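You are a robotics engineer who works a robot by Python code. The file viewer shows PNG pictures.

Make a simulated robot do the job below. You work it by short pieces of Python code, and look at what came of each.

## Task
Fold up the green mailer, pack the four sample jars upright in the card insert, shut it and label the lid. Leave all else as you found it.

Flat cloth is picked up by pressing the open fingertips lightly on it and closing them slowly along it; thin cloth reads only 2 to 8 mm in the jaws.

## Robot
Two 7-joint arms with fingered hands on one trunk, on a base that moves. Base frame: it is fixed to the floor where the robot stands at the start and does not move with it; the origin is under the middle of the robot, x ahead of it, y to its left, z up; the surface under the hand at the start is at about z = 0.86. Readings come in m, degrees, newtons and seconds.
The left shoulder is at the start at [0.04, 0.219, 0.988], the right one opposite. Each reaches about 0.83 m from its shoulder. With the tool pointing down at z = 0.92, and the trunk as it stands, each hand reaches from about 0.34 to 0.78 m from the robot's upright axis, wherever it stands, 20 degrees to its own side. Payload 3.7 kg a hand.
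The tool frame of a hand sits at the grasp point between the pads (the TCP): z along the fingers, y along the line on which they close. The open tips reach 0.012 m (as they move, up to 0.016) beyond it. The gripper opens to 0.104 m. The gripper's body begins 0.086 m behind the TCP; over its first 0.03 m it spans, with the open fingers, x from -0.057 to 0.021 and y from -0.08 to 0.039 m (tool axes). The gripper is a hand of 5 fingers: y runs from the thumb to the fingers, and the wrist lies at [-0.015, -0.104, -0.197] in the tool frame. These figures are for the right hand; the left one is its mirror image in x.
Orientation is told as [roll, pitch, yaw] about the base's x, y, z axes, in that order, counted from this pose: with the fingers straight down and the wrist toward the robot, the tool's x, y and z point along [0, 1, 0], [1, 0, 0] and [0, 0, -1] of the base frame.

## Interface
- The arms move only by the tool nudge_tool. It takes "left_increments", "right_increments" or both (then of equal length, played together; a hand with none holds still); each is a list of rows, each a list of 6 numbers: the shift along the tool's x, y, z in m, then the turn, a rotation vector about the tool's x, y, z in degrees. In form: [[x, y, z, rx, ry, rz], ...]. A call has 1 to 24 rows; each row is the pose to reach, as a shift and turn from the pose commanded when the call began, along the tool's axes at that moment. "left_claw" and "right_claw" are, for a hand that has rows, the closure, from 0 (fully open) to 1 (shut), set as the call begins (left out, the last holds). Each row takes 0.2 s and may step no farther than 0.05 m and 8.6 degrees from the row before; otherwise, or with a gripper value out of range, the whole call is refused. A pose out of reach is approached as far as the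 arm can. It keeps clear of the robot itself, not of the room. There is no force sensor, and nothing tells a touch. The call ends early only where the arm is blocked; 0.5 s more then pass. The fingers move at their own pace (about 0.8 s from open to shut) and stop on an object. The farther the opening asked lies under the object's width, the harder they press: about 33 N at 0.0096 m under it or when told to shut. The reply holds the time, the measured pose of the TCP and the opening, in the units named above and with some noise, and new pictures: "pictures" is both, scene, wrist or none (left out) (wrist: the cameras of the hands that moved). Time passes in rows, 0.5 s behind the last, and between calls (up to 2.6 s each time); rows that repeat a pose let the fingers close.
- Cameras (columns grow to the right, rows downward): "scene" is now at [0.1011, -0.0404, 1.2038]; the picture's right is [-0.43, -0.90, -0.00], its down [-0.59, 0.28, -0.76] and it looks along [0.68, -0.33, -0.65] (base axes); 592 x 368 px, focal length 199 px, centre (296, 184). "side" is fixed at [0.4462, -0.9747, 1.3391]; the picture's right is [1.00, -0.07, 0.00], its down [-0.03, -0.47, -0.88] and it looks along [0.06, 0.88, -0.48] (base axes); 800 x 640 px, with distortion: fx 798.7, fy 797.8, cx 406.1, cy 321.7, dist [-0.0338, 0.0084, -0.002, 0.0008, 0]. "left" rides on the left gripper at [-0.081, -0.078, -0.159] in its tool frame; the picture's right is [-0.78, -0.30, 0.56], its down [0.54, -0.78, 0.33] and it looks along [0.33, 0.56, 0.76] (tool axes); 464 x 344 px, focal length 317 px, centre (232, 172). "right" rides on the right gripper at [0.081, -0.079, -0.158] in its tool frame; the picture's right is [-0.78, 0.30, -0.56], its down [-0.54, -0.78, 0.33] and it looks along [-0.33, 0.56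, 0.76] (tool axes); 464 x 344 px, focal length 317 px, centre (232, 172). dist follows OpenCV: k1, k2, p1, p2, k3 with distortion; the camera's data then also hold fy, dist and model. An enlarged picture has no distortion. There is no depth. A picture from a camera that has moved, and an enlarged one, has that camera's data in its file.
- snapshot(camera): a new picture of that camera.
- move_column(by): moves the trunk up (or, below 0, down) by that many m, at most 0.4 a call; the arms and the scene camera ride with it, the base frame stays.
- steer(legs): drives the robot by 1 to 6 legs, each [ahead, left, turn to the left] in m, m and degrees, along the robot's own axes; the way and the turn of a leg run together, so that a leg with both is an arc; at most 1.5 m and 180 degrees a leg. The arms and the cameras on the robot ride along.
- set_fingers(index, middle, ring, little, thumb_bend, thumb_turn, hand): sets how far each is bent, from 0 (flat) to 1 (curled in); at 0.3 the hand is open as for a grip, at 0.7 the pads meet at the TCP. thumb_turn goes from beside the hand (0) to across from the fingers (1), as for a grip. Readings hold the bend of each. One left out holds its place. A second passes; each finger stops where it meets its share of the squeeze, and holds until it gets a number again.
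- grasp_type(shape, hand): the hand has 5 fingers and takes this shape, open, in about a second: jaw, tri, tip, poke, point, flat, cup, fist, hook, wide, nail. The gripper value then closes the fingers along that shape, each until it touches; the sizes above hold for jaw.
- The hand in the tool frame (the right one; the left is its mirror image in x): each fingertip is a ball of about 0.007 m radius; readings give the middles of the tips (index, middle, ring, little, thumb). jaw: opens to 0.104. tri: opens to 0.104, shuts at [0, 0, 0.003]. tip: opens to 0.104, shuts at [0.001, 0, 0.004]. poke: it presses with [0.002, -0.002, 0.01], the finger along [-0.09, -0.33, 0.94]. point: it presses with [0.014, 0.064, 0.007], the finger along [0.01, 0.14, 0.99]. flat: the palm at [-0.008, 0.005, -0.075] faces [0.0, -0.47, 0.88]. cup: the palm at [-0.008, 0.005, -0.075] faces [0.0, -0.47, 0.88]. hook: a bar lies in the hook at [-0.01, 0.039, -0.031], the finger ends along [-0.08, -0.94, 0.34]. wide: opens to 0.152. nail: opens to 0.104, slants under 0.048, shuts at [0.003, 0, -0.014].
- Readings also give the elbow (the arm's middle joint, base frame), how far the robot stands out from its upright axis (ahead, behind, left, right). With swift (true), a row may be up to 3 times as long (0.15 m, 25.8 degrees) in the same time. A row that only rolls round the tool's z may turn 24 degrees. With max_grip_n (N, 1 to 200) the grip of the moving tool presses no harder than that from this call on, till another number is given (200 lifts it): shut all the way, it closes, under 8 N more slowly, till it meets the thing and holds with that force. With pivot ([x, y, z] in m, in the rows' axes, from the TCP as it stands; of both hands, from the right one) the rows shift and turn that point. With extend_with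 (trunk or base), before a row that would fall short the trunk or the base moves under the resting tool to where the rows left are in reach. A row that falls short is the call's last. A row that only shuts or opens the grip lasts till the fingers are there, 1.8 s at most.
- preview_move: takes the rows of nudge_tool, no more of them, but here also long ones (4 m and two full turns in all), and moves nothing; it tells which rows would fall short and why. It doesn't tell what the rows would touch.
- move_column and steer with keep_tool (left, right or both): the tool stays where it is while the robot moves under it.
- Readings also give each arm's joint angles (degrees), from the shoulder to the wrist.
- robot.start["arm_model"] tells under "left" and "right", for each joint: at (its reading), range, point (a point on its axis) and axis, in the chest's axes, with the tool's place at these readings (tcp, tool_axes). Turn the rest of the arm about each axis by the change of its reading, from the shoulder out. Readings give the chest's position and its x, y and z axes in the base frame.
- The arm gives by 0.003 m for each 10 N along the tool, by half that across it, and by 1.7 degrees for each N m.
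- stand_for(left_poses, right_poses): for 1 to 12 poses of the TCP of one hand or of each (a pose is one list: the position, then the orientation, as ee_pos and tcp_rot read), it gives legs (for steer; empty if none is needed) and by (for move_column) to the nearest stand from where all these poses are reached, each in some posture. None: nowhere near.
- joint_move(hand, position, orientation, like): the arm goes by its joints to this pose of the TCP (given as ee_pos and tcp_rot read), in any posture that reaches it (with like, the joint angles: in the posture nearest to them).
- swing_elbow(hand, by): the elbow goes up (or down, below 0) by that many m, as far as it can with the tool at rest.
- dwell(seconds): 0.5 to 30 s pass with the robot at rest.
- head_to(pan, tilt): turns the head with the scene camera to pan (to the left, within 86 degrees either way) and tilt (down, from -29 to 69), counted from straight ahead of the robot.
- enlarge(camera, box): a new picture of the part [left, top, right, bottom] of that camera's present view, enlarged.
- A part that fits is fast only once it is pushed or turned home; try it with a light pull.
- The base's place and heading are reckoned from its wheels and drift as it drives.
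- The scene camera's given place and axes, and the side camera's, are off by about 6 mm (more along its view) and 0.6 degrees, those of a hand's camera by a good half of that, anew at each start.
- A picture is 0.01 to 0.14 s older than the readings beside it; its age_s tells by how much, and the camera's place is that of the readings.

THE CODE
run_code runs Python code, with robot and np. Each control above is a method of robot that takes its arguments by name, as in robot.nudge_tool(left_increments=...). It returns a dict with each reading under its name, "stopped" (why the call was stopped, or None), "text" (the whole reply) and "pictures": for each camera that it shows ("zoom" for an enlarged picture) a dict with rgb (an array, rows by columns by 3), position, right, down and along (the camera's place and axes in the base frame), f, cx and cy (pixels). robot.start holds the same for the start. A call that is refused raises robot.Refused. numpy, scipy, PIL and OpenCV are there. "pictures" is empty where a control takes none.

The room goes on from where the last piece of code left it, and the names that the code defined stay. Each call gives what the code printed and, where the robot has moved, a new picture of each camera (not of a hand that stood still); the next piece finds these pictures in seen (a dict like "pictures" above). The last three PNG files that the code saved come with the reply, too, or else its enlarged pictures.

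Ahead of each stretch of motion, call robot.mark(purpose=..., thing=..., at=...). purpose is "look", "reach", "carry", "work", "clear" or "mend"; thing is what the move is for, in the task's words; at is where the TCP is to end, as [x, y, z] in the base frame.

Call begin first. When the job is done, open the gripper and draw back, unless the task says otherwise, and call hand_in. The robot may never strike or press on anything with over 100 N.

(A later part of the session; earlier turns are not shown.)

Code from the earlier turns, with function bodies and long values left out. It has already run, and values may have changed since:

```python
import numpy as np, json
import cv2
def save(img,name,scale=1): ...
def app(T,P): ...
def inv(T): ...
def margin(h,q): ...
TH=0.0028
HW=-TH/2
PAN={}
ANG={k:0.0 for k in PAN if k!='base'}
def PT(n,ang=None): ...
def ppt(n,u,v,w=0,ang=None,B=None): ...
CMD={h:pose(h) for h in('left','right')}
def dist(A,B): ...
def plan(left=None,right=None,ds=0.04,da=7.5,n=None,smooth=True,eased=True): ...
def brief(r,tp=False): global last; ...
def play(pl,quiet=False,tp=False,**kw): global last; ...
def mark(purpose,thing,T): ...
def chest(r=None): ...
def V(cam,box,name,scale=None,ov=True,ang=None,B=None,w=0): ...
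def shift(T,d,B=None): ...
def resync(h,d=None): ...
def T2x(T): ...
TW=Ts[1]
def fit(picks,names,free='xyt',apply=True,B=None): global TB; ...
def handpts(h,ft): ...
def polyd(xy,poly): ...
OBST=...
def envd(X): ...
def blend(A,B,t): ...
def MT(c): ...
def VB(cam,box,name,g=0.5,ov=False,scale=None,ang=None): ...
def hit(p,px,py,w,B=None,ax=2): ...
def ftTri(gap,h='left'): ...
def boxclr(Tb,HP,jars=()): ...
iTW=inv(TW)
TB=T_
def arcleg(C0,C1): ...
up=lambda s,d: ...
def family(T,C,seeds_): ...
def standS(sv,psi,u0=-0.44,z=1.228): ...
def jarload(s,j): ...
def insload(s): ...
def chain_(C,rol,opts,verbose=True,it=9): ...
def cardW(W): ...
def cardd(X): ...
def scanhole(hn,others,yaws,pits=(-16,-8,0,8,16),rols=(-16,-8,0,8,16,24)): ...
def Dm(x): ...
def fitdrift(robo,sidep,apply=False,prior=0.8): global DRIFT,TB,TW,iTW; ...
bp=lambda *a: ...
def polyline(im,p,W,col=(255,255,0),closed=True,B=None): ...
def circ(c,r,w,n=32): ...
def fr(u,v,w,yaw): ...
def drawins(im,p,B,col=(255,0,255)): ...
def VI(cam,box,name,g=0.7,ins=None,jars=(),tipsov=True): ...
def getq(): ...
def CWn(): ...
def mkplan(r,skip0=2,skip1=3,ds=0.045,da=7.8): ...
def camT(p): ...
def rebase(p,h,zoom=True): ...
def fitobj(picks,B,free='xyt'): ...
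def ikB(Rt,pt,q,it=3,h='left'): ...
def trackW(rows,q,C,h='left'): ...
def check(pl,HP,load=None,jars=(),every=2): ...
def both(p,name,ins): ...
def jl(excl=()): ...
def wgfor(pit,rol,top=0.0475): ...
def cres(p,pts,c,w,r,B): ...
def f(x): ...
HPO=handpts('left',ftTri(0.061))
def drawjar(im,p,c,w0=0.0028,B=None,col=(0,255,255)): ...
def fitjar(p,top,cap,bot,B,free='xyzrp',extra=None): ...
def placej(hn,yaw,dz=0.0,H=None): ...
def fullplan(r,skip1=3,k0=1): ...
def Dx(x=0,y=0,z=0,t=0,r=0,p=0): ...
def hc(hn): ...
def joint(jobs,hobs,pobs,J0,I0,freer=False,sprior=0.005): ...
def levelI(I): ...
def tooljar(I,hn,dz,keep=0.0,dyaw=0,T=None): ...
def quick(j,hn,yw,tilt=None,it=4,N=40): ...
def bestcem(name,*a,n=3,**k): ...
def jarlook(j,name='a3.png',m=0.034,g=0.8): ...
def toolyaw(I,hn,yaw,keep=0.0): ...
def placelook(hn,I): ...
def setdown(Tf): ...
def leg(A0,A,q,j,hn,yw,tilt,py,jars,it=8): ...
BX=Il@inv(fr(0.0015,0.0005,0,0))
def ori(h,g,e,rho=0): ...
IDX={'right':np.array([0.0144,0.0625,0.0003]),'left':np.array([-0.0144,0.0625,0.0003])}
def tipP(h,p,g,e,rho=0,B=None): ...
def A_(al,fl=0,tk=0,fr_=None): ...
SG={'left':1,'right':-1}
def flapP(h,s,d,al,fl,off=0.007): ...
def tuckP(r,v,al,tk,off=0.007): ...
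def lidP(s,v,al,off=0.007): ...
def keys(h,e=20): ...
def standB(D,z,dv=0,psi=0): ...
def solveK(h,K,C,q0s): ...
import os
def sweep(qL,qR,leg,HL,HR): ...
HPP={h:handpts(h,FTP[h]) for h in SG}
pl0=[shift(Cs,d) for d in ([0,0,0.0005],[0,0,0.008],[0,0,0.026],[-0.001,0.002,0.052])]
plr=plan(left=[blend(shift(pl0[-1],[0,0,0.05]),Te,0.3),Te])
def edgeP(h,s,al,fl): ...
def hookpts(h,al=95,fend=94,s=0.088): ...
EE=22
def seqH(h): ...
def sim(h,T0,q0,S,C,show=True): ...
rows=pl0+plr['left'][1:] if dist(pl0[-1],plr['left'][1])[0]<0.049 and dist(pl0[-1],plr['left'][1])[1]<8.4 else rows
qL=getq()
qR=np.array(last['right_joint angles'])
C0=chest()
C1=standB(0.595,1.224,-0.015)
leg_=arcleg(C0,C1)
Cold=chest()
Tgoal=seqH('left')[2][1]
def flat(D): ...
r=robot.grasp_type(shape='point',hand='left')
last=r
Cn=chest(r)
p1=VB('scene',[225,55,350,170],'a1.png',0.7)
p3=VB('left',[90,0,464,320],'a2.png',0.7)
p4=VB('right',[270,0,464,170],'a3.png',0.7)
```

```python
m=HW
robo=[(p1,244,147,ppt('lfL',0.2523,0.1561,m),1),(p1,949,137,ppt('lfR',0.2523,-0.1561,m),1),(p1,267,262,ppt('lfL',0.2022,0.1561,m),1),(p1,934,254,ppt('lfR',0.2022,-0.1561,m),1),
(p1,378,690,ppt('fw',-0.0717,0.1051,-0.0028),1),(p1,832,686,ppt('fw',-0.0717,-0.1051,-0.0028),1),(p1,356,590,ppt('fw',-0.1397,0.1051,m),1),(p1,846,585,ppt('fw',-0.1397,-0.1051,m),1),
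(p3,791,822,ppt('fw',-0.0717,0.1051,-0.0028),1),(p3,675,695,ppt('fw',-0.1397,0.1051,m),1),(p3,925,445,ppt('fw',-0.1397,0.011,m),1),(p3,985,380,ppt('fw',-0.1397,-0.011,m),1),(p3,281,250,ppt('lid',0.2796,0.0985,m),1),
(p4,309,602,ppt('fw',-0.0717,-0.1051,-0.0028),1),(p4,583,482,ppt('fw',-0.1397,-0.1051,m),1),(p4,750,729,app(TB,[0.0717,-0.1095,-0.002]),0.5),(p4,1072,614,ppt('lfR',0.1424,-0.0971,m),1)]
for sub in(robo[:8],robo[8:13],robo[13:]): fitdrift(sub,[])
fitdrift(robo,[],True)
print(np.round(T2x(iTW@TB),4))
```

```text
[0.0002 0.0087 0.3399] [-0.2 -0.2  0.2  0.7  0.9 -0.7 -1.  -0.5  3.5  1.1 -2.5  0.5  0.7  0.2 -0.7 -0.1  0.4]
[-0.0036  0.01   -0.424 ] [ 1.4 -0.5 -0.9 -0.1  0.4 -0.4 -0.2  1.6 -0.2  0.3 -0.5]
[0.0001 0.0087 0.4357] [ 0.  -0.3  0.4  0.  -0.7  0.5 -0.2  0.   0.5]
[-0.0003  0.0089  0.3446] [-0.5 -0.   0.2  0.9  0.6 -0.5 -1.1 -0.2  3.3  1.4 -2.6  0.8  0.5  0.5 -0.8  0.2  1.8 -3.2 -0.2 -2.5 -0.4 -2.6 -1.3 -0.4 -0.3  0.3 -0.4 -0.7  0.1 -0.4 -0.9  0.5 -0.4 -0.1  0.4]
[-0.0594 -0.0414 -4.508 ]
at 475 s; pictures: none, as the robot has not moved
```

```python
OBST['disp']=([0.165,-0.345,-0.01],[0.285,-0.215,0.072])
def hclr(h,T,ang=None,skip=(),other=None,B=None):
    Pp,R_,N_=HPP[h];X=app(T,Pp);keep=~np.isin(N_,list(skip));out={}
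    for n in('lid','lfL','lfR','tuck','bw','fw','swL','swR','stL','stR'):
        L=app(inv((TB if B is None else B)@PT(n,ang)),X);d=np.hypot(polyd(L[:,:2],PAN[n]['poly']),np.maximum(0,abs(L[:,2]-HW)-TH/2))-R_;d=np.where(keep,d,9);out[n]=(d.min(),N_[d.argmin()])
    for n,d in envd(X).items(): d=d-R_;out[n]=(d.min(),N_[d.argmin()])
    if other is not None:
        P2,R2,_=HPP[other[0]];d=(np.linalg.norm(X[:,None]-app(other[1],P2)[None],axis=2)-R2).min(1)-R_;out['HAND']=(d.min(),N_[d.argmin()])
    ks=sorted(out,key=lambda k:out[k][0])[:2];return ' '.join('%s:%s%+.0f'%(k,out[k][1],1e3*out[k][0]) for k in ks)
def showpl(pl,angs=None,skip=(),every=1):
    C=chest();Q={h:trackW(pl[h],np.array(last[h+'_joint angles']),C,h) for h in pl};N=len(next(iter(pl.values())))
    for i in range(N):
        if i%every and i<N-1: continue
        s=''
        for h in pl:
            o='left' if h=='right' else 'right';To=pl[o][i] if o in pl else CMD[o]
            s+='%s %s mg%.0f J6 %.0f %s | '%(h[0],np.round(app(inv(TB)@pl[h][i],IDX[h]),3),margin(h,Q[h][i]).min(),Q[h][i][5],hclr(h,pl[h][i],None if angs is None else angs[i],skip,(o,To)))
        print(i,s)
    print({h:np.round(Q[h][-1]).astype(int) for h in pl})
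W={}
for h in SG:
    S=dict(seqH(h));sg=SG[h];p0=hookpts(h)[0][0]
    mid=blend(CMD[h],S['pre'],0.5);tp=app(inv(TB)@mid,IDX[h]);want=np.array([-0.04,0.16,0.165]) if h=='left' else np.array([-0.09,-0.2,0.125])
    W[h]=[shift(mid,want-tp),S['pre'],tipP(h,p0+[0.004,sg*0.030,0],55,EE),tipP(h,p0+[0.010,sg*0.004,0],55,EE)]
pl=plan(left=W['left'],right=W['right']);showpl(pl)
```

```text
0 l [-0.042  0.083  0.144] mg16 J6 -44 stL:index3+71 fw:thumb2+71 | r [-0.171 -0.161  0.042] mg16 J6 -99 table:index3+95 fw:index2+100 | 
1 l [-0.043  0.096  0.148] mg15 J6 -43 stL:index3+74 swL:index3+75 | r [-0.163 -0.165  0.054] mg19 J6 -96 table:index3+95 fw:index3+96 | 
2 l [-0.043  0.108  0.153] mg15 J6 -42 stL:index3+77 swL:index3+79 | r [-0.154 -0.169  0.066] mg22 J6 -93 fw:index3+91 swR:index3+93 | 
3 l [-0.043  0.12   0.156] mg14 J6 -41 stL:index3+82 swL:index3+83 | r [-0.145 -0.174  0.078] mg24 J6 -90 fw:index3+88 swR:index3+89 | 
4 l [-0.042  0.132  0.159] mg14 J6 -41 stL:index3+87 swL:index3+88 | r [-0.134 -0.178  0.089] mg24 J6 -87 swR:index3+87 fw:index3+87 | 
5 l [-0.042  0.142  0.162] mg13 J6 -40 stL:index3+92 swL:index3+93 | r [-0.123 -0.183  0.099] mg24 J6 -84 swR:index3+87 fw:index3+88 | 
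6 l [-0.041  0.151  0.163] mg13 J6 -41 stL:index3+97 swL:index3+98 | r [-0.112 -0.188  0.108] mg24 J6 -81 swR:index3+89 stR:index3+91 | 
7 l [-0.04   0.157  0.165] mg13 J6 -41 stL:index3+101 swL:index3+102 | r [-0.101 -0.194  0.117] mg23 J6 -78 swR:index3+94 stR:index3+96 | 
8 l [-0.039  0.162  0.165] mg12 J6 -42 stL:index3+104 swL:index3+105 | r [-0.09  -0.2    0.125] mg23 J6 -75 swR:index3+101 stR:index3+102 | 
9 l [-0.036  0.167  0.165] mg12 J6 -43 stL:index3+107 swL:index3+107 | r [-0.08  -0.205  0.132] mg22 J6 -73 swR:index3+108 stR:index3+109 | 
10 l [-0.03   0.172  0.165] mg13 J6 -43 lfL:index3+108 stL:index3+109 | r [-0.069 -0.207  0.139] mg20 J6 -71 swR:index3+113 stR:index3+114 | 
11 l [-0.022  0.177  0.165] mg14 J6 -44 lfL:index3+101 stL:index3+112 | r [-0.057 -0.207  0.145] mg19 J6 -70 swR:index3+117 stR:index3+118 | 
12 l [-0.012  0.182  0.164] mg16 J6 -45 lfL:index3+92 swL:middle2+111 | r [-0.044 -0.205  0.15 ] mg18 J6 -69 swR:index3+120 stR:index3+120 | 
13 l [-0.001  0.187  0.162] mg18 J6 -45 lfL:index3+83 swL:ring2+109 | r [-0.03  -0.203  0.154] mg18 J6 -70 lfR:index3+115 swR:index3+121 | 
14 l [0.012 0.191 0.16 ] mg20 J6 -45 lfL:index3+73 swL:ring2+106 | r [-0.014 -0.201  0.157] mg18 J6 -70 lfR:index3+101 swR:index3+121 | 
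15 l [0.025 0.195 0.157] mg23 J6 -46 lfL:index3+63 swL:ring2+104 | r [ 0.002 -0.198  0.158] mg19 J6 -71 lfR:index3+85 table:little1+119 | 
16 l [0.044 0.196 0.155] mg23 J6 -44 lfL:index3+49 lid:index3+100 | r [ 0.021 -0.197  0.157] mg22 J6 -71 lfR:index3+68 swR:ring2+108 | 
17 l [0.078 0.192 0.152] mg26 J6 -39 lfL:index3+29 card:palm+88 | r [ 0.048 -0.193  0.154] mg27 J6 -68 lfR:index3+45 lid:index3+96 | 
18 l [0.104 0.183 0.15 ] mg29 J6 -35 lfL:index3+26 lid:thumb2+80 | r [ 0.093 -0.186  0.151] mg39 J6 -63 lfR:index3+24 lid:index3+82 | 
19 l [0.11  0.167 0.15 ] mg28 J6 -37 lfL:thumb3+12 lid:thumb2+63 | r [ 0.109 -0.172  0.15 ] mg38 J6 -61 lfR:thumb3+16 lid:thumb2+68 | 
20 l [0.111 0.156 0.15 ] mg28 J6 -38 lfL:thumb3+5 lid:thumb2+53 | r [ 0.111 -0.156  0.15 ] mg36 J6 -61 lfR:thumb3+5 lid:thumb2+53 | 
{'left': array([ 80,  49, -85, 101,  21, -38, 144]), 'right': array([ 39,  13, -15, 101,  19, -61,  83])}
at 475 s; pictures: none, as the robot has not moved
```

```python
for h in SG:
    p0=hookpts(h)[0][0];W[h][-1]=tipP(h,p0+[0.007,SG[h]*0.003,0],55,EE)
pl=plan(left=W['left'],right=W['right'])
mark('reach','lid flaps of the mailer',W['right'][-1])
r=play(pl,tp=True)
p1=V('scene',[200,30,400,170],'a1.png');p3=V('left',[100,40,400,260],'a2.png');p4=V('right',[64,40,364,260],'a3.png')
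```

```text
t=480.4 stop=None chest z 1.105
 left [0.0535 0.1276 0.1372] rpy [-68.3   0.1  35.2] err(mm,deg) [-0.2  4.1  0.2] [-0.3 -0.1  0.2] gap 0.0002 point q [ 82.  51. -87. 102.  19. -38. 148.] elb [-0.34  0.44  0.21]
    bend [0.29, 1.0, 1.0, 1.0, 0.97, 0.87] tips(tool) [[-0.014, 0.063, 0.0002], [0.01, -0.0076, -0.057], [0.0248, -0.0101, -0.0631], [0.0367, -0.0098, -0.0673], [-0.0173, 0.0303, -0.0266]]
    tips(box) [[0.1081, 0.1595, 0.15], [0.0147, 0.1696, 0.149], [0.0062, 0.1772, 0.1375], [0.0016, 0.1842, 0.128], [0.0677, 0.1601, 0.1631]]
 right [ 0.0581 -0.1264  0.1382] rpy [ 67.8   0.2 -34.9] err(mm,deg) [ 4.5 -2.9  1.2] [-0.   0.3  0.1] gap 0.0961 point q [ 38.  12. -14. 101.  19. -62.  81.] elb [-0.35 -0.3   0.01]
    bend [0.29, 1.0, 1.0, 1.0, 0.99, 0.87] tips(tool) [[0.0143, 0.062, 0.0003], [-0.01, -0.0072, -0.0575], [-0.025, -0.0086, -0.0619], [-0.0367, -0.0102, -0.0669], [0.0179, 0.0308, -0.0262]]
    tips(box) [[0.1123, -0.1573, 0.1511], [0.0196, -0.169, 0.1507], [0.0129, -0.1762, 0.1385], [0.0063, -0.1827, 0.1295], [0.0734, -0.1584, 0.1646]]
at 480 s; pictures: scene, right, left, side, a1.png, a2.png, a3.png
```

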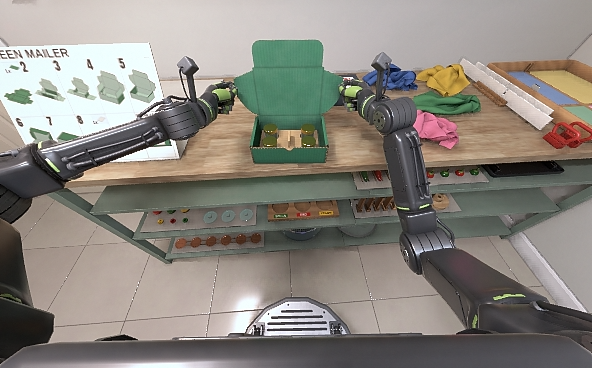

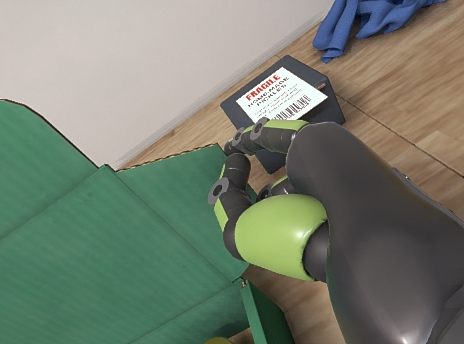

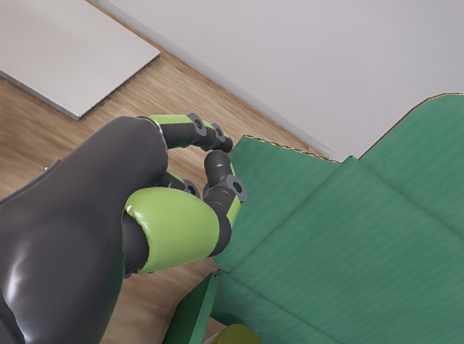

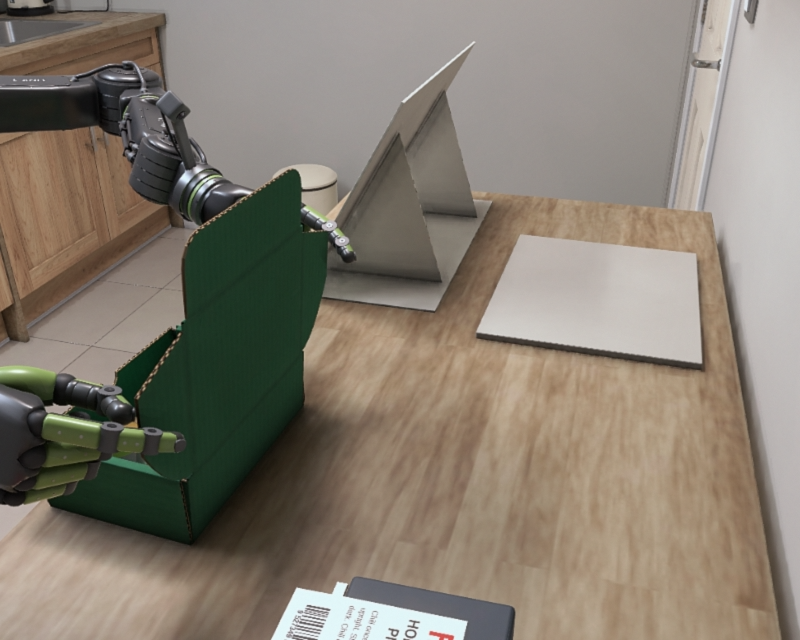

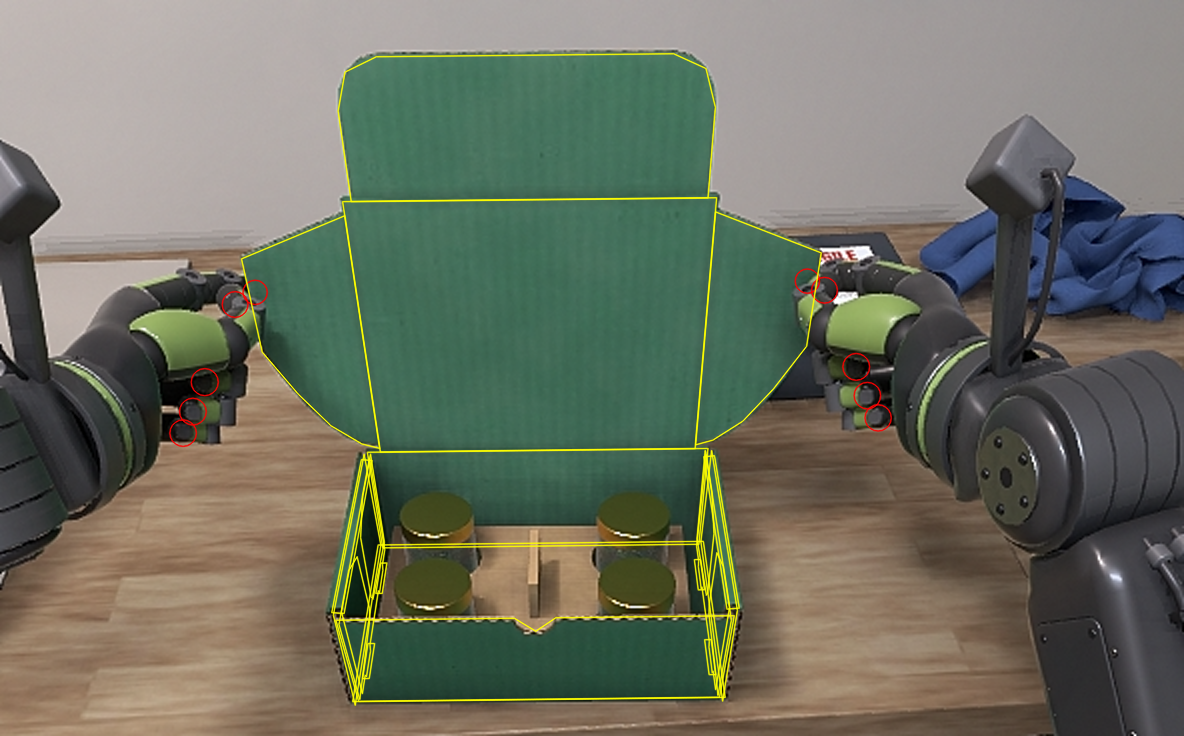

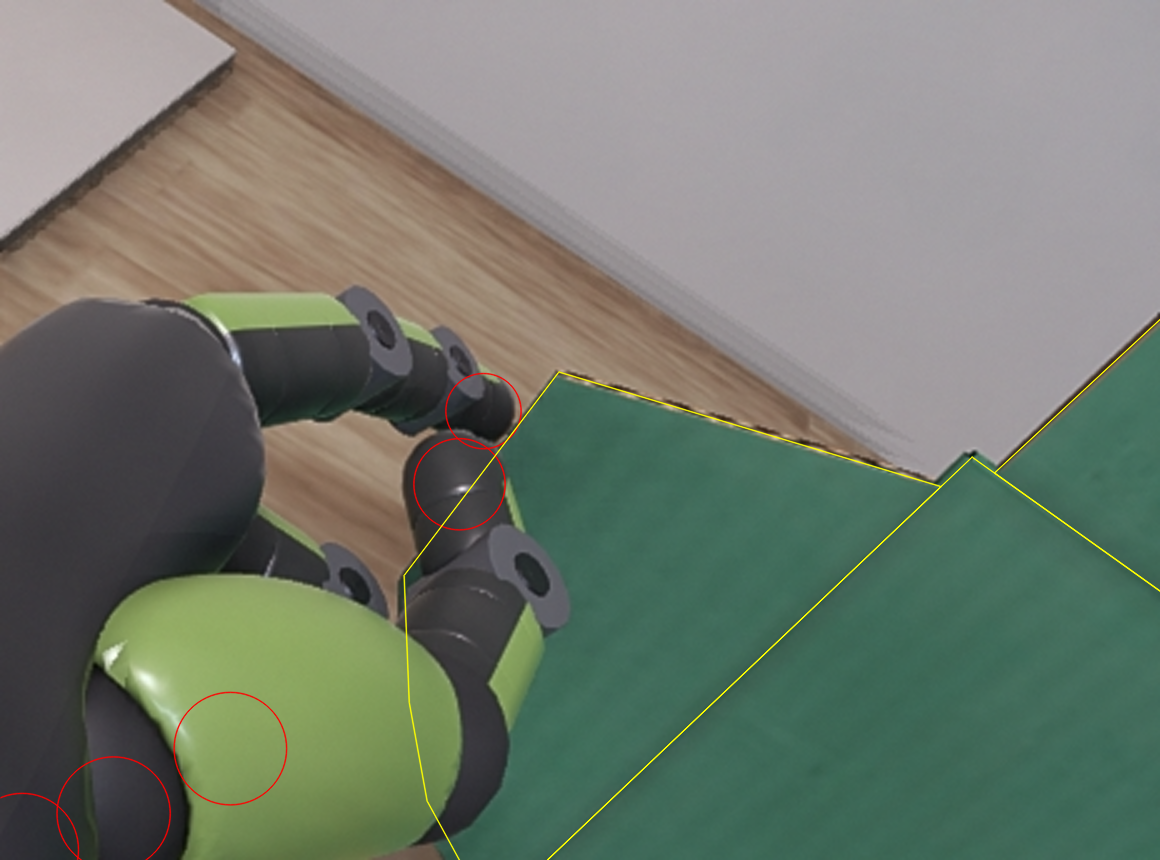

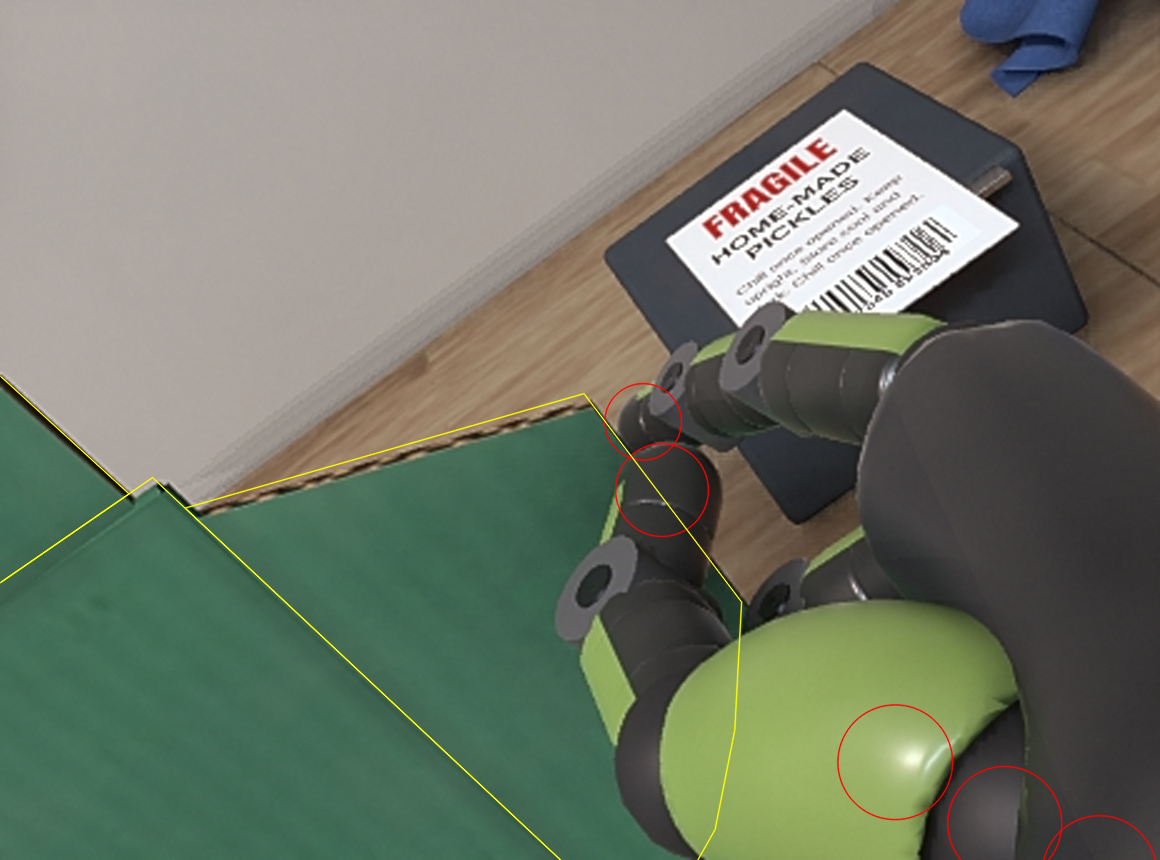

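```python
resync('left',[-0.2,4.0,0.2]);resync('right',[4.0,-2.2,1.5])
def hookrows(h,al=95,fend=94,s=0.088):
    sg=SG[h];o=[]
    for f in(0,9,20,32): o.append(tipP(h,edgeP(h,s,al,f)+[0.0152,-sg*0.0058,-0.004],55-f*0.05,EE))
    for f in(45,58,71,83,91,fend): o.append(tipP(h,flapP(h,s-0.004,0.044,al,f),52-(f-48)*0.15,EE))
    return o
pl={h:hookrows(h) for h in SG}
showpl(pl,[A_(95,f) for f in(0,9,20,32,45,58,71,83,91,94)],skip=('index3',))
mark('work','lid flaps of the mailer',pl['right'][-1])
r=play(pl,tp=True)
ANG.update(A_(95,94))
p1=V('scene',[215,30,365,170],'a1.png');p2=V('side',[0,140,380,560],'a2.png');p4=V('right',[64,40,364,260],'a3.png')
```

```text
0 l [0.101 0.15  0.15 ] mg24 J6 -40 lfL:index2-3 lid:thumb3+52 | r [ 0.101 -0.15   0.15 ] mg35 J6 -63 lfR:index2-3 lid:thumb3+52 | 
1 l [0.091 0.15  0.151] mg24 J6 -42 lfL:index2-3 lid:thumb3+55 | r [ 0.091 -0.15   0.151] mg35 J6 -64 lfR:index2-3 lid:thumb3+55 | 
2 l [0.08  0.147 0.152] mg23 J6 -45 lfL:index2-3 lid:index2+55 | r [ 0.08  -0.147  0.152] mg34 J6 -66 lfR:index2-3 lid:index2+55 | 
3 l [0.069 0.141 0.153] mg22 J6 -48 lfL:index2-4 lid:index2+54 | r [ 0.069 -0.141  0.153] mg33 J6 -67 lfR:index2-4 lid:index2+54 | 
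4 l [0.06  0.134 0.152] mg21 J6 -52 lfL:index2-3 lid:index2+53 | r [ 0.06  -0.134  0.152] mg30 J6 -69 lfR:index2-3 lid:index2+53 | 
5 l [0.052 0.128 0.153] mg20 J6 -58 lfL:index2+0 stL:little2+52 | r [ 0.052 -0.128  0.153] mg29 J6 -71 lfR:index2+0 stR:little2+52 | 
6 l [0.046 0.119 0.154] mg19 J6 -63 lfL:index2+4 stL:little1+47 | r [ 0.046 -0.119  0.154] mg28 J6 -72 lfR:index2+4 stR:little1+47 | 
7 l [0.042 0.111 0.154] mg19 J6 -68 lfL:index2+6 stL:little1+43 | r [ 0.042 -0.111  0.154] mg27 J6 -74 lfR:index2+6 stR:little1+43 | 
8 l [0.041 0.105 0.154] mg18 J6 -71 lfL:index2+8 stL:little1+41 | r [ 0.041 -0.105  0.154] mg26 J6 -75 lfR:index2+8 stR:little1+41 | 
9 l [0.041 0.102 0.154] mg18 J6 -72 lfL:index2+9 stL:little1+41 | r [ 0.041 -0.102  0.154] mg26 J6 -75 lfR:index2+9 stR:little1+41 | 
{'left': array([ 74,  41, -79, 117,  10, -72, 154]), 'right': array([ 32,   3, -24, 116,  -8, -75,  97])}
t=482.9 stop=None chest z 1.103
 left [-0.0095  0.064   0.1447] rpy [-68.    0.1  45.8] err(mm,deg) [-1.9  1.7  3.8] [-0.1  0.1  0.9] gap 0.0002 point q [ 75.  41. -79. 118.  11. -73. 154.] elb [-0.31  0.4   0.18]
    bend [0.26, 1.0, 1.0, 1.0, 0.97, 0.87] tips(tool) [[-0.0137, 0.0658, -0.0022], [0.01, -0.0076, -0.057], [0.0248, -0.0101, -0.0631], [0.0367, -0.0098, -0.0673], [-0.0173, 0.0303, -0.0266]]
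    tips(box) [[0.0386, 0.109, 0.1581], [-0.0553, 0.0981, 0.1568], [-0.0651, 0.1041, 0.1454], [-0.0709, 0.1101, 0.1359], [-0.0014, 0.0985, 0.1706]]
 right [-0.009  -0.0626  0.1405] rpy [ 68.1   0.  -45.2] err(mm,deg) [-1.4 -0.2 -0.4] [ 0.1 -0.1 -0.3] gap 0.0003 point q [ 37.  11. -32. 116.  -6. -77. 108.] elb [-0.35 -0.28 -0.  ]
    bend [0.26, 1.0, 1.0, 1.0, 0.99, 0.87] tips(tool) [[0.0145, 0.0669, -0.0013], [-0.01, -0.0072, -0.0575], [-0.025, -0.0086, -0.0619], [-0.0367, -0.0102, -0.0669], [0.0179, 0.0308, -0.0262]]
    tips(box) [[0.0411, -0.1071, 0.1544], [-0.0546, -0.0977, 0.1527], [-0.0625, -0.1035, 0.1404], [-0.07, -0.1087, 0.1314], [0.0002, -0.0969, 0.1669]]
at 483 s; pictures: scene, right, left, side, a1.png, a2.png, a3.png
```

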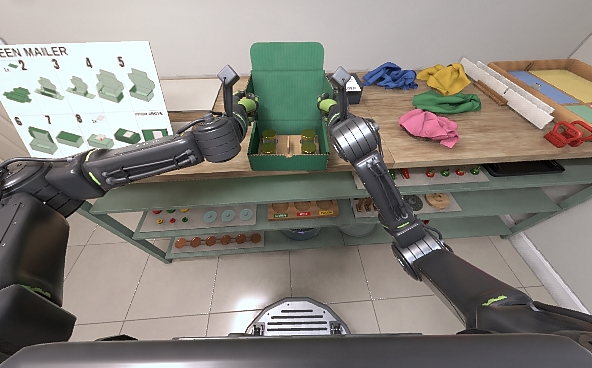

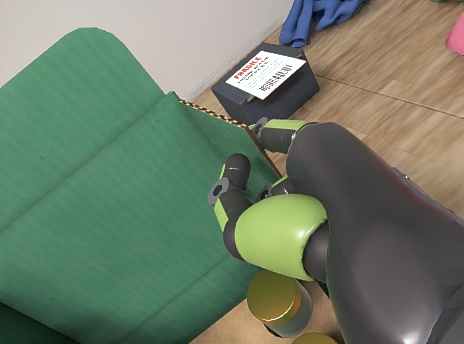

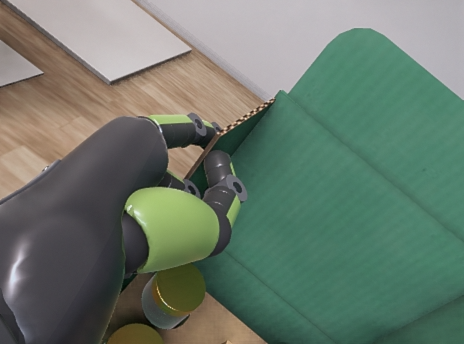

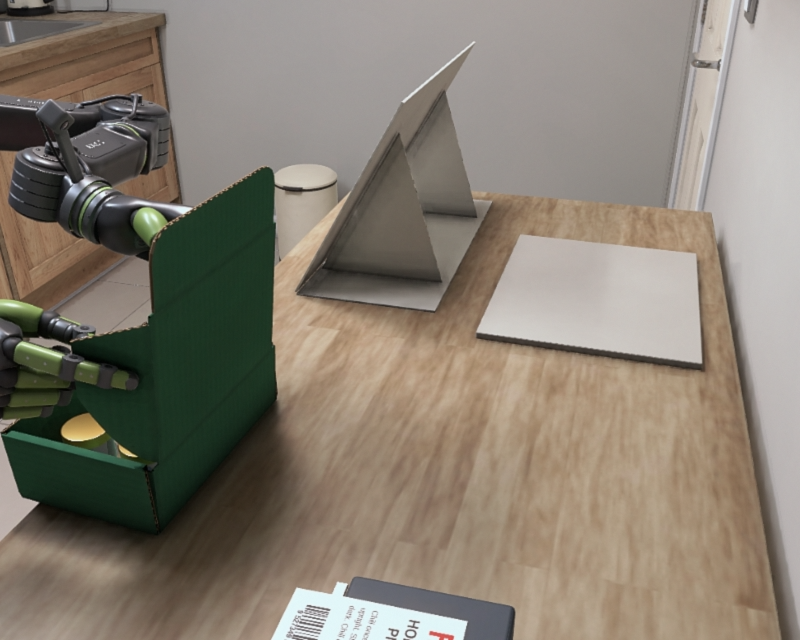

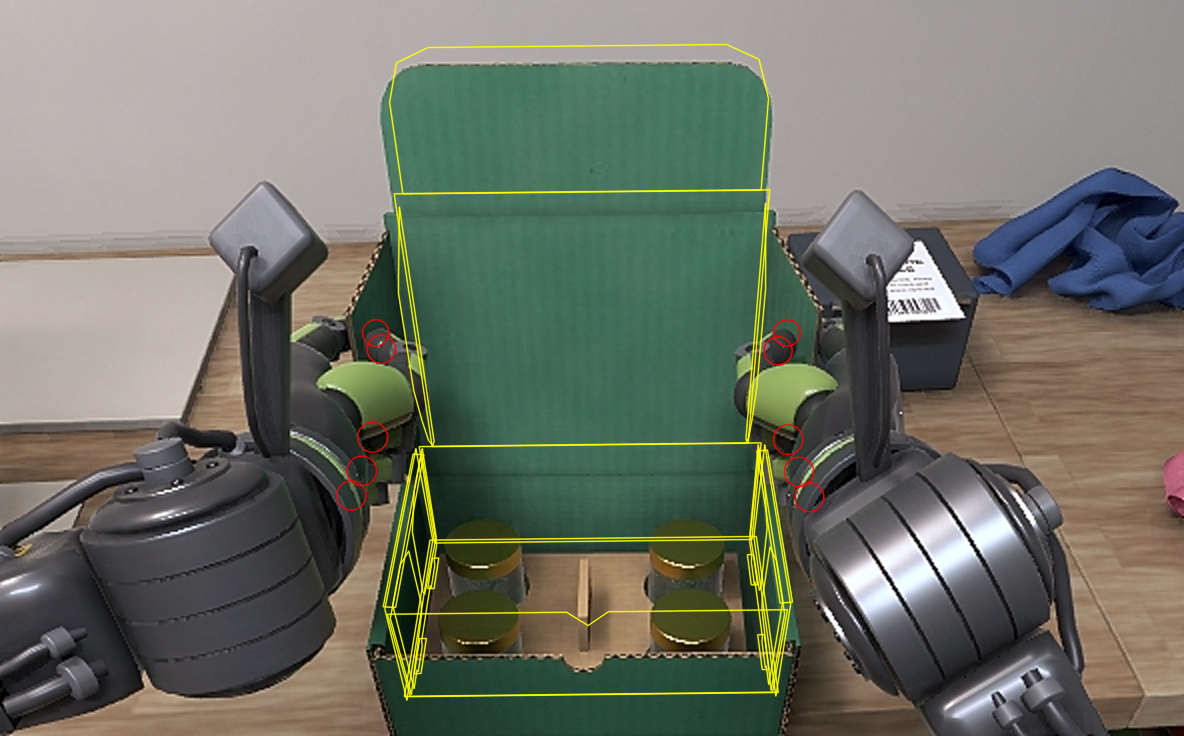

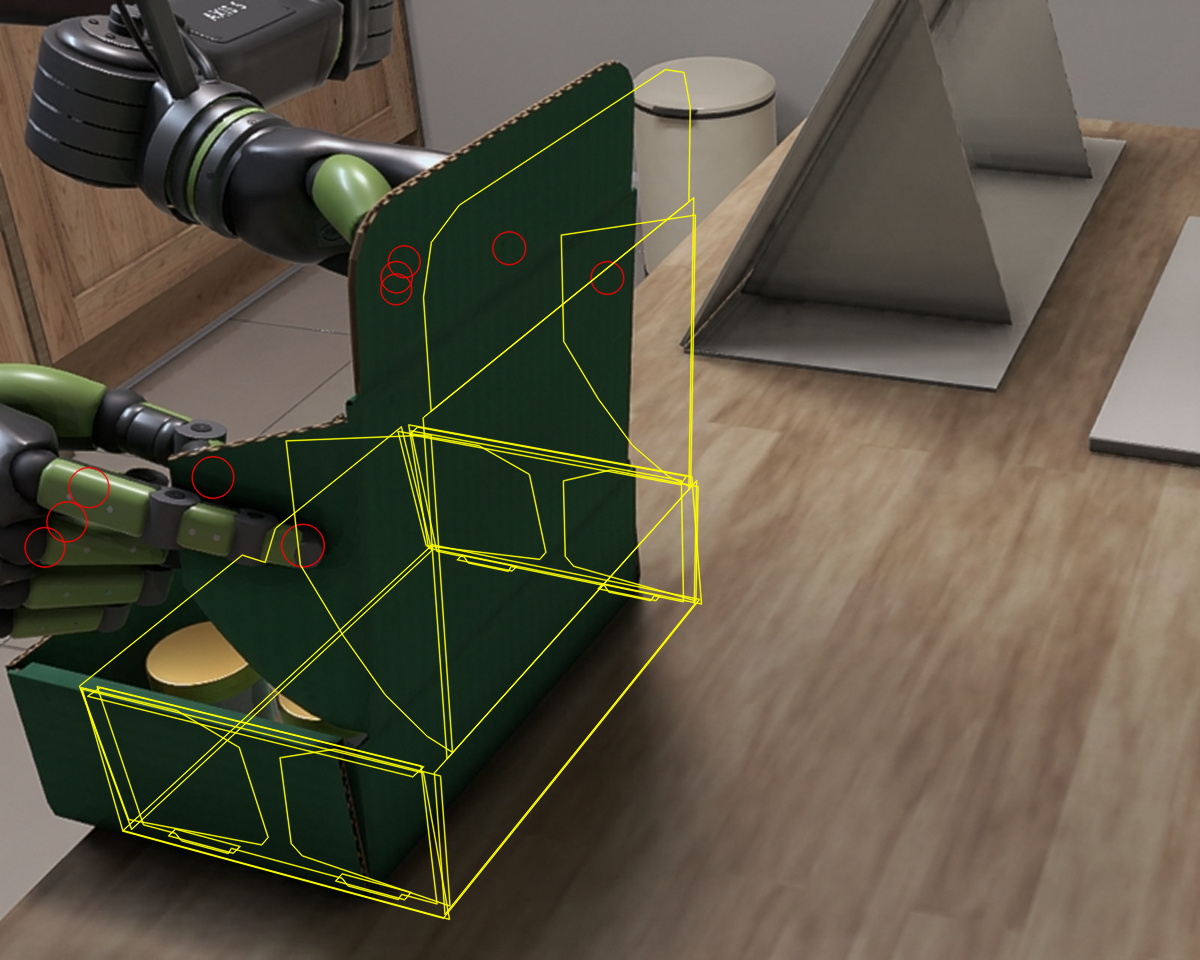

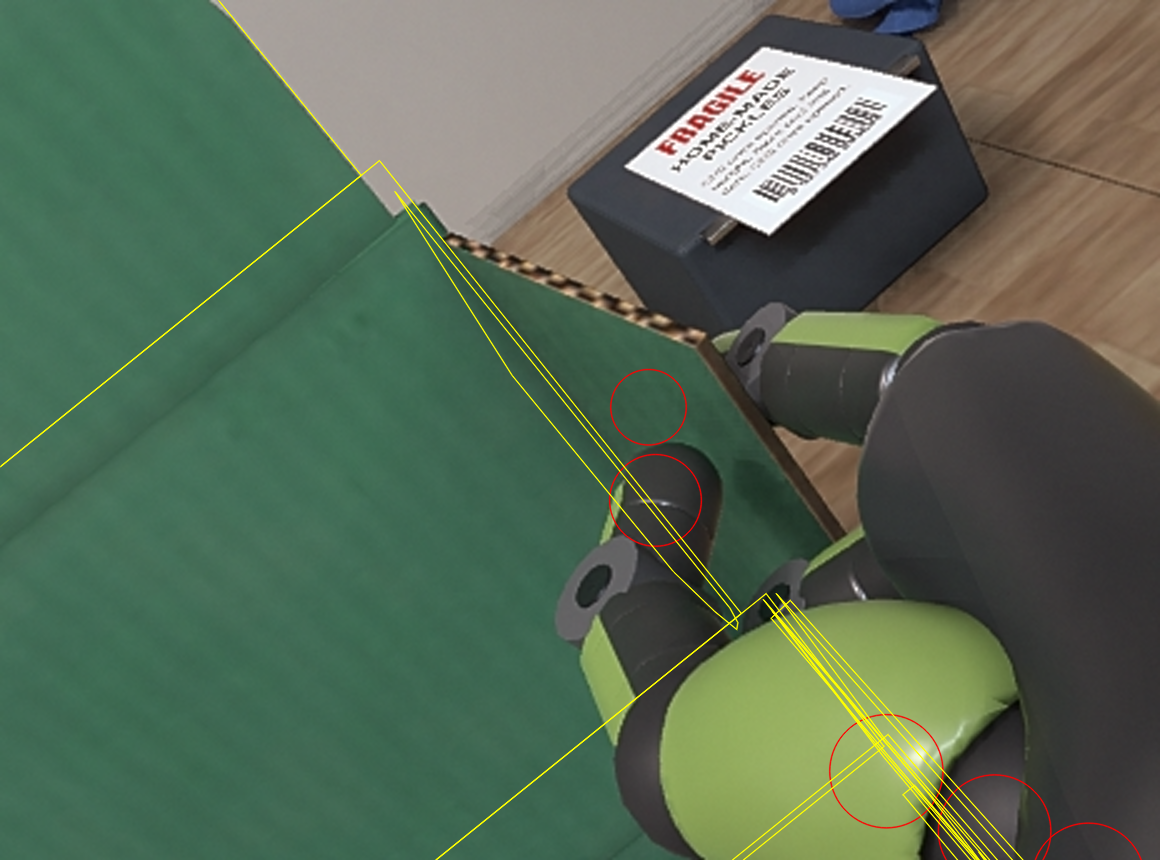

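```python
p1=VB('scene',[225,35,355,180],'a1.png',0.7);p2=VB('side',[0,150,300,550],'a2.png',0.6);p3=VB('left',[130,10,464,260],'a3.png',0.7);p4=VB('right',[40,10,340,240],'a.png',0.7)
```

```text
at 483 s; pictures: a2.png, a3.png, a.png
```

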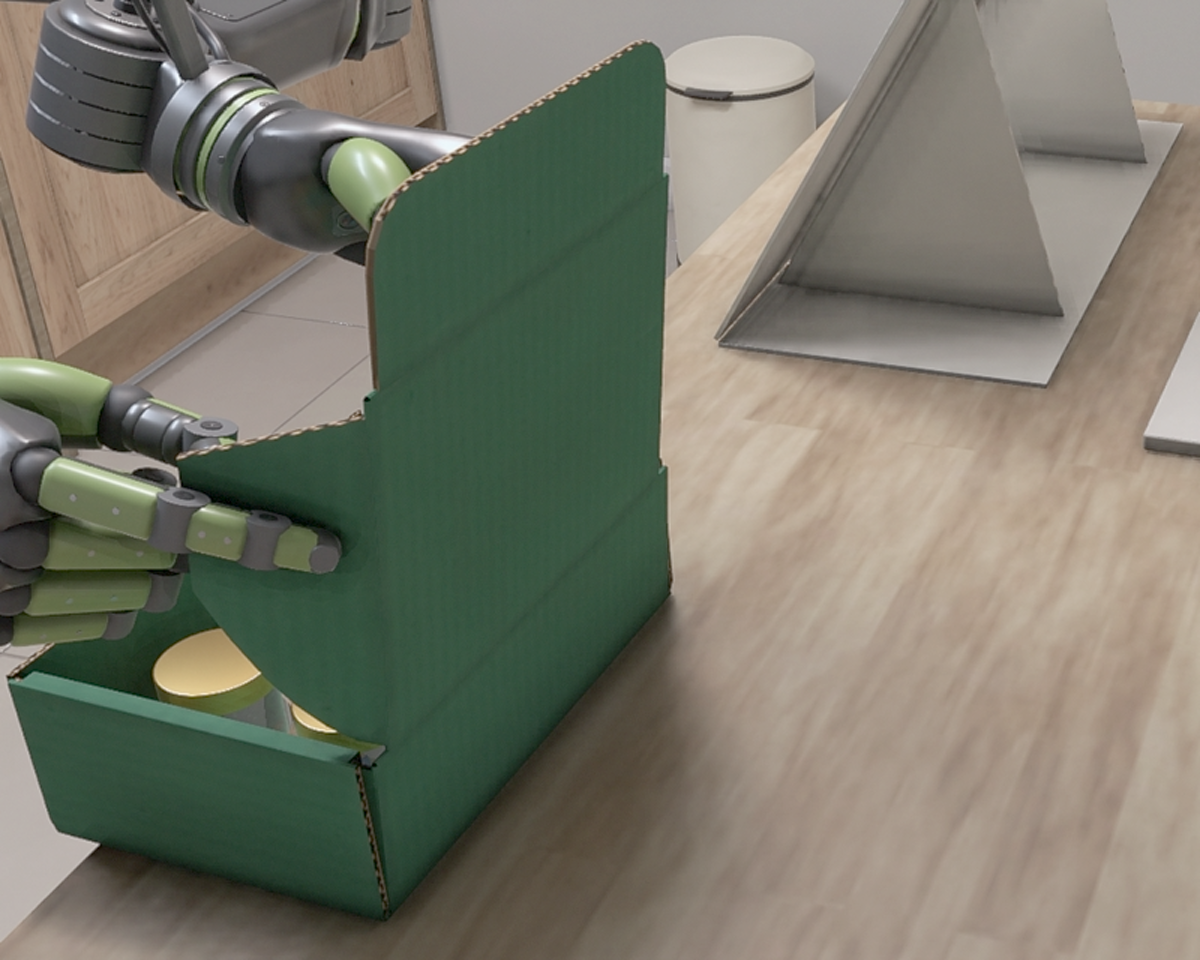

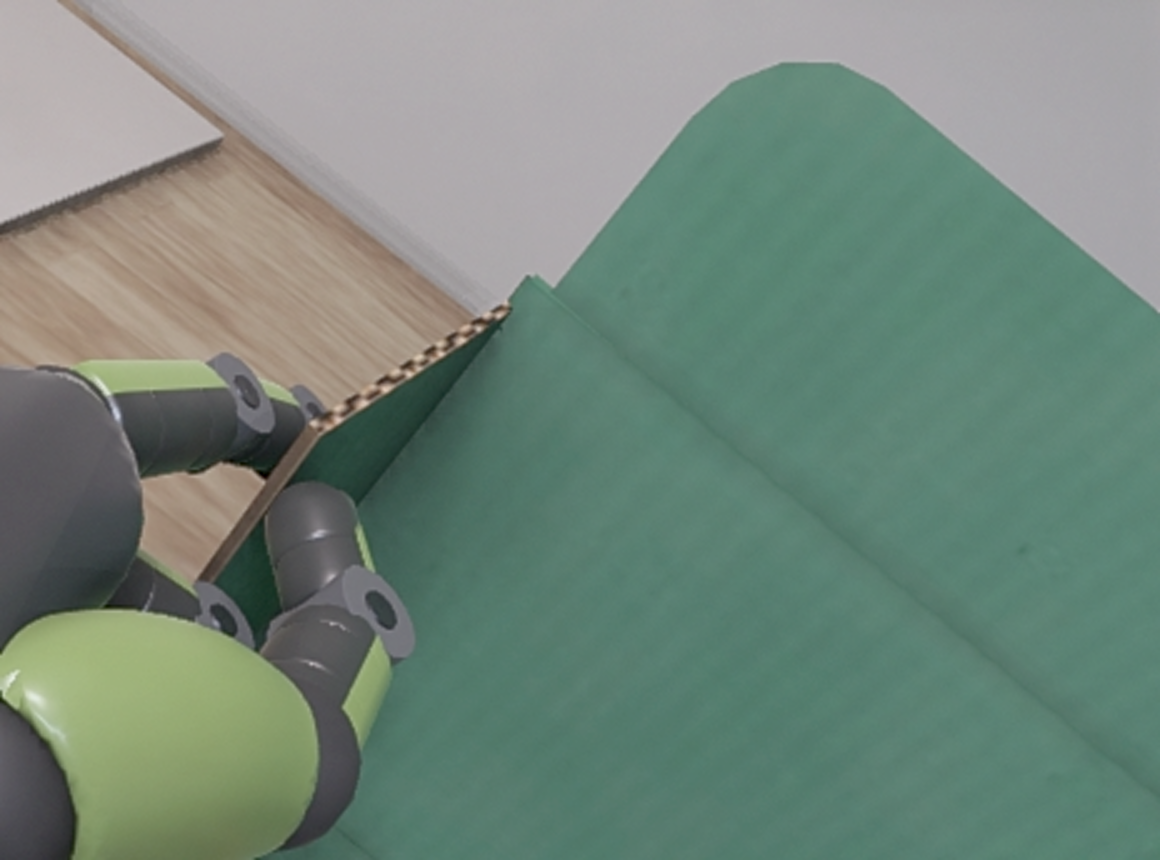

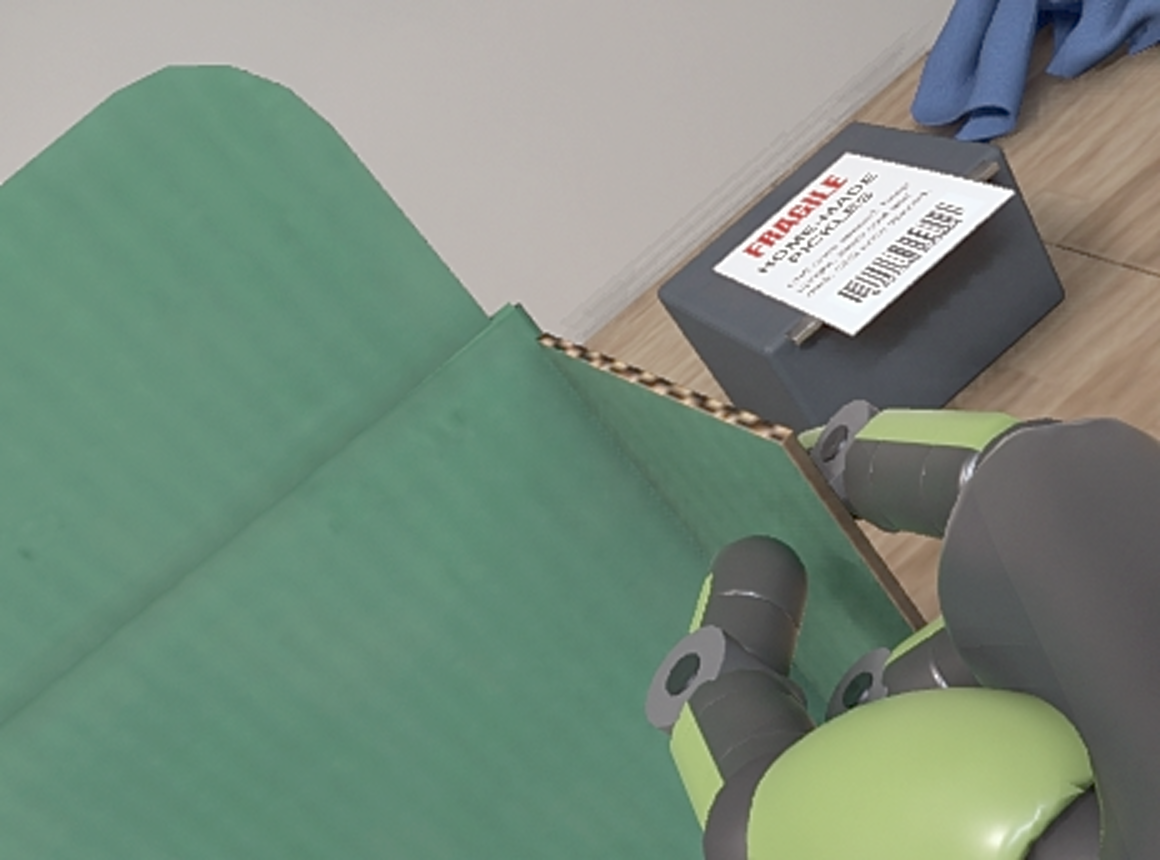

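View a1.png

```text
The path a1.png is not an absolute path, it should start with `/`. Maybe you meant /a1.png?
```

```python
print(os.getcwd());save(cv2.resize(p1['rgb'],None,fx=2,fy=2,interpolation=cv2.INTER_CUBIC),'a1.png')
```

```text
/workdir/runs/start0
at 483 s; pictures: a1.png
```

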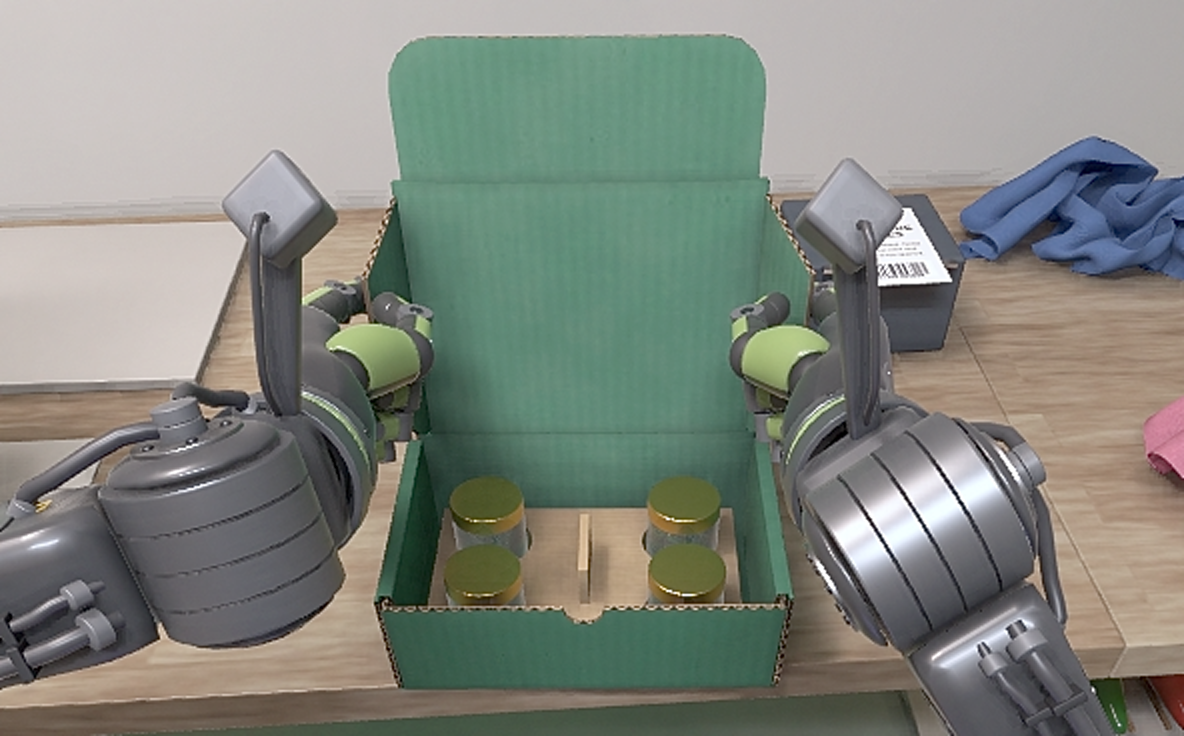

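```python
m=HW
picks=[(p1,399,688,'fw',-0.0717,0.1051,-0.0028),(p1,777,686,'fw',-0.0717,-0.1051,-0.0028),(p1,384,608,'fw',-0.1397,0.1051,m),(p1,787,605,'fw',-0.1397,-0.1051,m),(p1,392,182,'lid',0.2796,0.0985,m),(p1,769,179,'lid',0.2796,-0.0985,m),(p1,812,276,'lfR',0.2523,-0.1561,m),
(p2,388,918,'bw',0.0717,-0.1051,-0.0028),(p2,672,595,'bw',0.0717,0.1051,-0.0028),(p2,11,679,'fw',-0.1397,-0.1051,m),(p2,367,398,'lid',0.2796,-0.0985,m),(p2,667,175,'lid',0.2796,0.0985,m),(p2,180,458,'lfR',0.2523,-0.1561,m),(p2,381,746,'bw',0.1399,-0.1051,m),(p2,665,467,'bw',0.1399,0.1051,m),(p2,643,42,'tuck',0.3416,0.0707,m),
(p3,531,275,'lid',0.2796,0.0985,m),(p3,315,427,'lfL',0.2523,0.1561,m),(p3,200,583,'lfL',0.2022,0.1561,m),(p3,883,88,'tuck',0.3416,0.0707,m),(p3,693,120,'tuck',0.3197,0.0926,m),
(p4,516,305,'lid',0.2796,-0.0985,m),(p4,788,437,'lfR',0.2523,-0.1561,m),(p4,122,88,'tuck',0.3416,-0.0707,m),(p4,334,124,'tuck',0.3197,-0.0926,m)]
ANG.update(lfL=70,lfR=70)
TBold=TB.copy()
T,a=fit(picks,['bw','lid','lfL','lfR','tuck'],'xyzp' if False else 'xyt',False)
T,a=fit(picks,['bw','lid','lfL','lfR','tuck'],'xyztp',False)
# table edge
for uv in[(200,692),(700,690),(1100,648)]: print(np.round(hit(p1,*uv,-0.003,TW),4))
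print(np.round(hit(p2,97,848,-0.003,TW),4),np.round(hit(p2,0,945,-0.003,TW),4))
```

```text
base {'x': np.float64(-0.0313), 'y': np.float64(0.0004), 't': np.float64(-0.2345)} in TW [-0.0905 -0.0386 -4.7425] {'bw': 85.5, 'lid': -2.2, 'lfL': 79.6, 'lfR': 71.5, 'tuck': -2.0} res mm [ 5.2  0.5 -3.8 -0.1  0.3  0.6 -0.8  0.4 -0.2  1.   0.9  0.8  0.  -0.2  2.9 -0.3 -0.1  1.8 -0.3 -0.6 -0.7  1.7  0.7  0.  -0.2 -0.  -1.6  7.4  1.1  0.8 -0.1  1.2 -0.5 -0.3 -0.  -0.  -4.9  7.3 -0.
 -0.5  0.2 -0.8 -0.6 -1.9 -2.3 -1.  -0.9 -0.8 -1.1 -0.9]
base {'x': np.float64(-0.0318), 'y': np.float64(0.0004), 'z': np.float64(0.0004), 't': np.float64(-0.2396), 'p': np.float64(0.2806)} in TW [-0.0911 -0.0385 -4.7477] {'bw': 85.4, 'lid': -1.8, 'lfL': 79.6, 'lfR': 71.5, 'tuck': -2.0} res mm [ 5.   0.4 -3.7 -0.2  0.1  0.1 -0.7 -0.1 -0.2  1.   0.9  0.8  0.  -0.2  2.5 -0.5 -0.5  1.7 -0.6 -1.3 -0.7  1.7  0.7  0.  -0.2 -0.  -1.6  7.4  1.1  0.8 -0.1  1.2 -0.5 -0.3 -0.  -0.  -4.9  7.3 -0.
 -0.5  0.2 -0.8 -0.6 -1.8 -2.3 -1.  -0.9 -0.8 -1.1 -0.8]
[-0.1445  0.193  -0.003 ]
[-0.1702 -0.0965 -0.003 ]
[-0.1594 -0.3394 -0.003 ]
[-0.1535 -0.1436 -0.003 ] [-0.1542 -0.195  -0.003 ]
at 483 s; pictures: none, as the robot has not moved
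```

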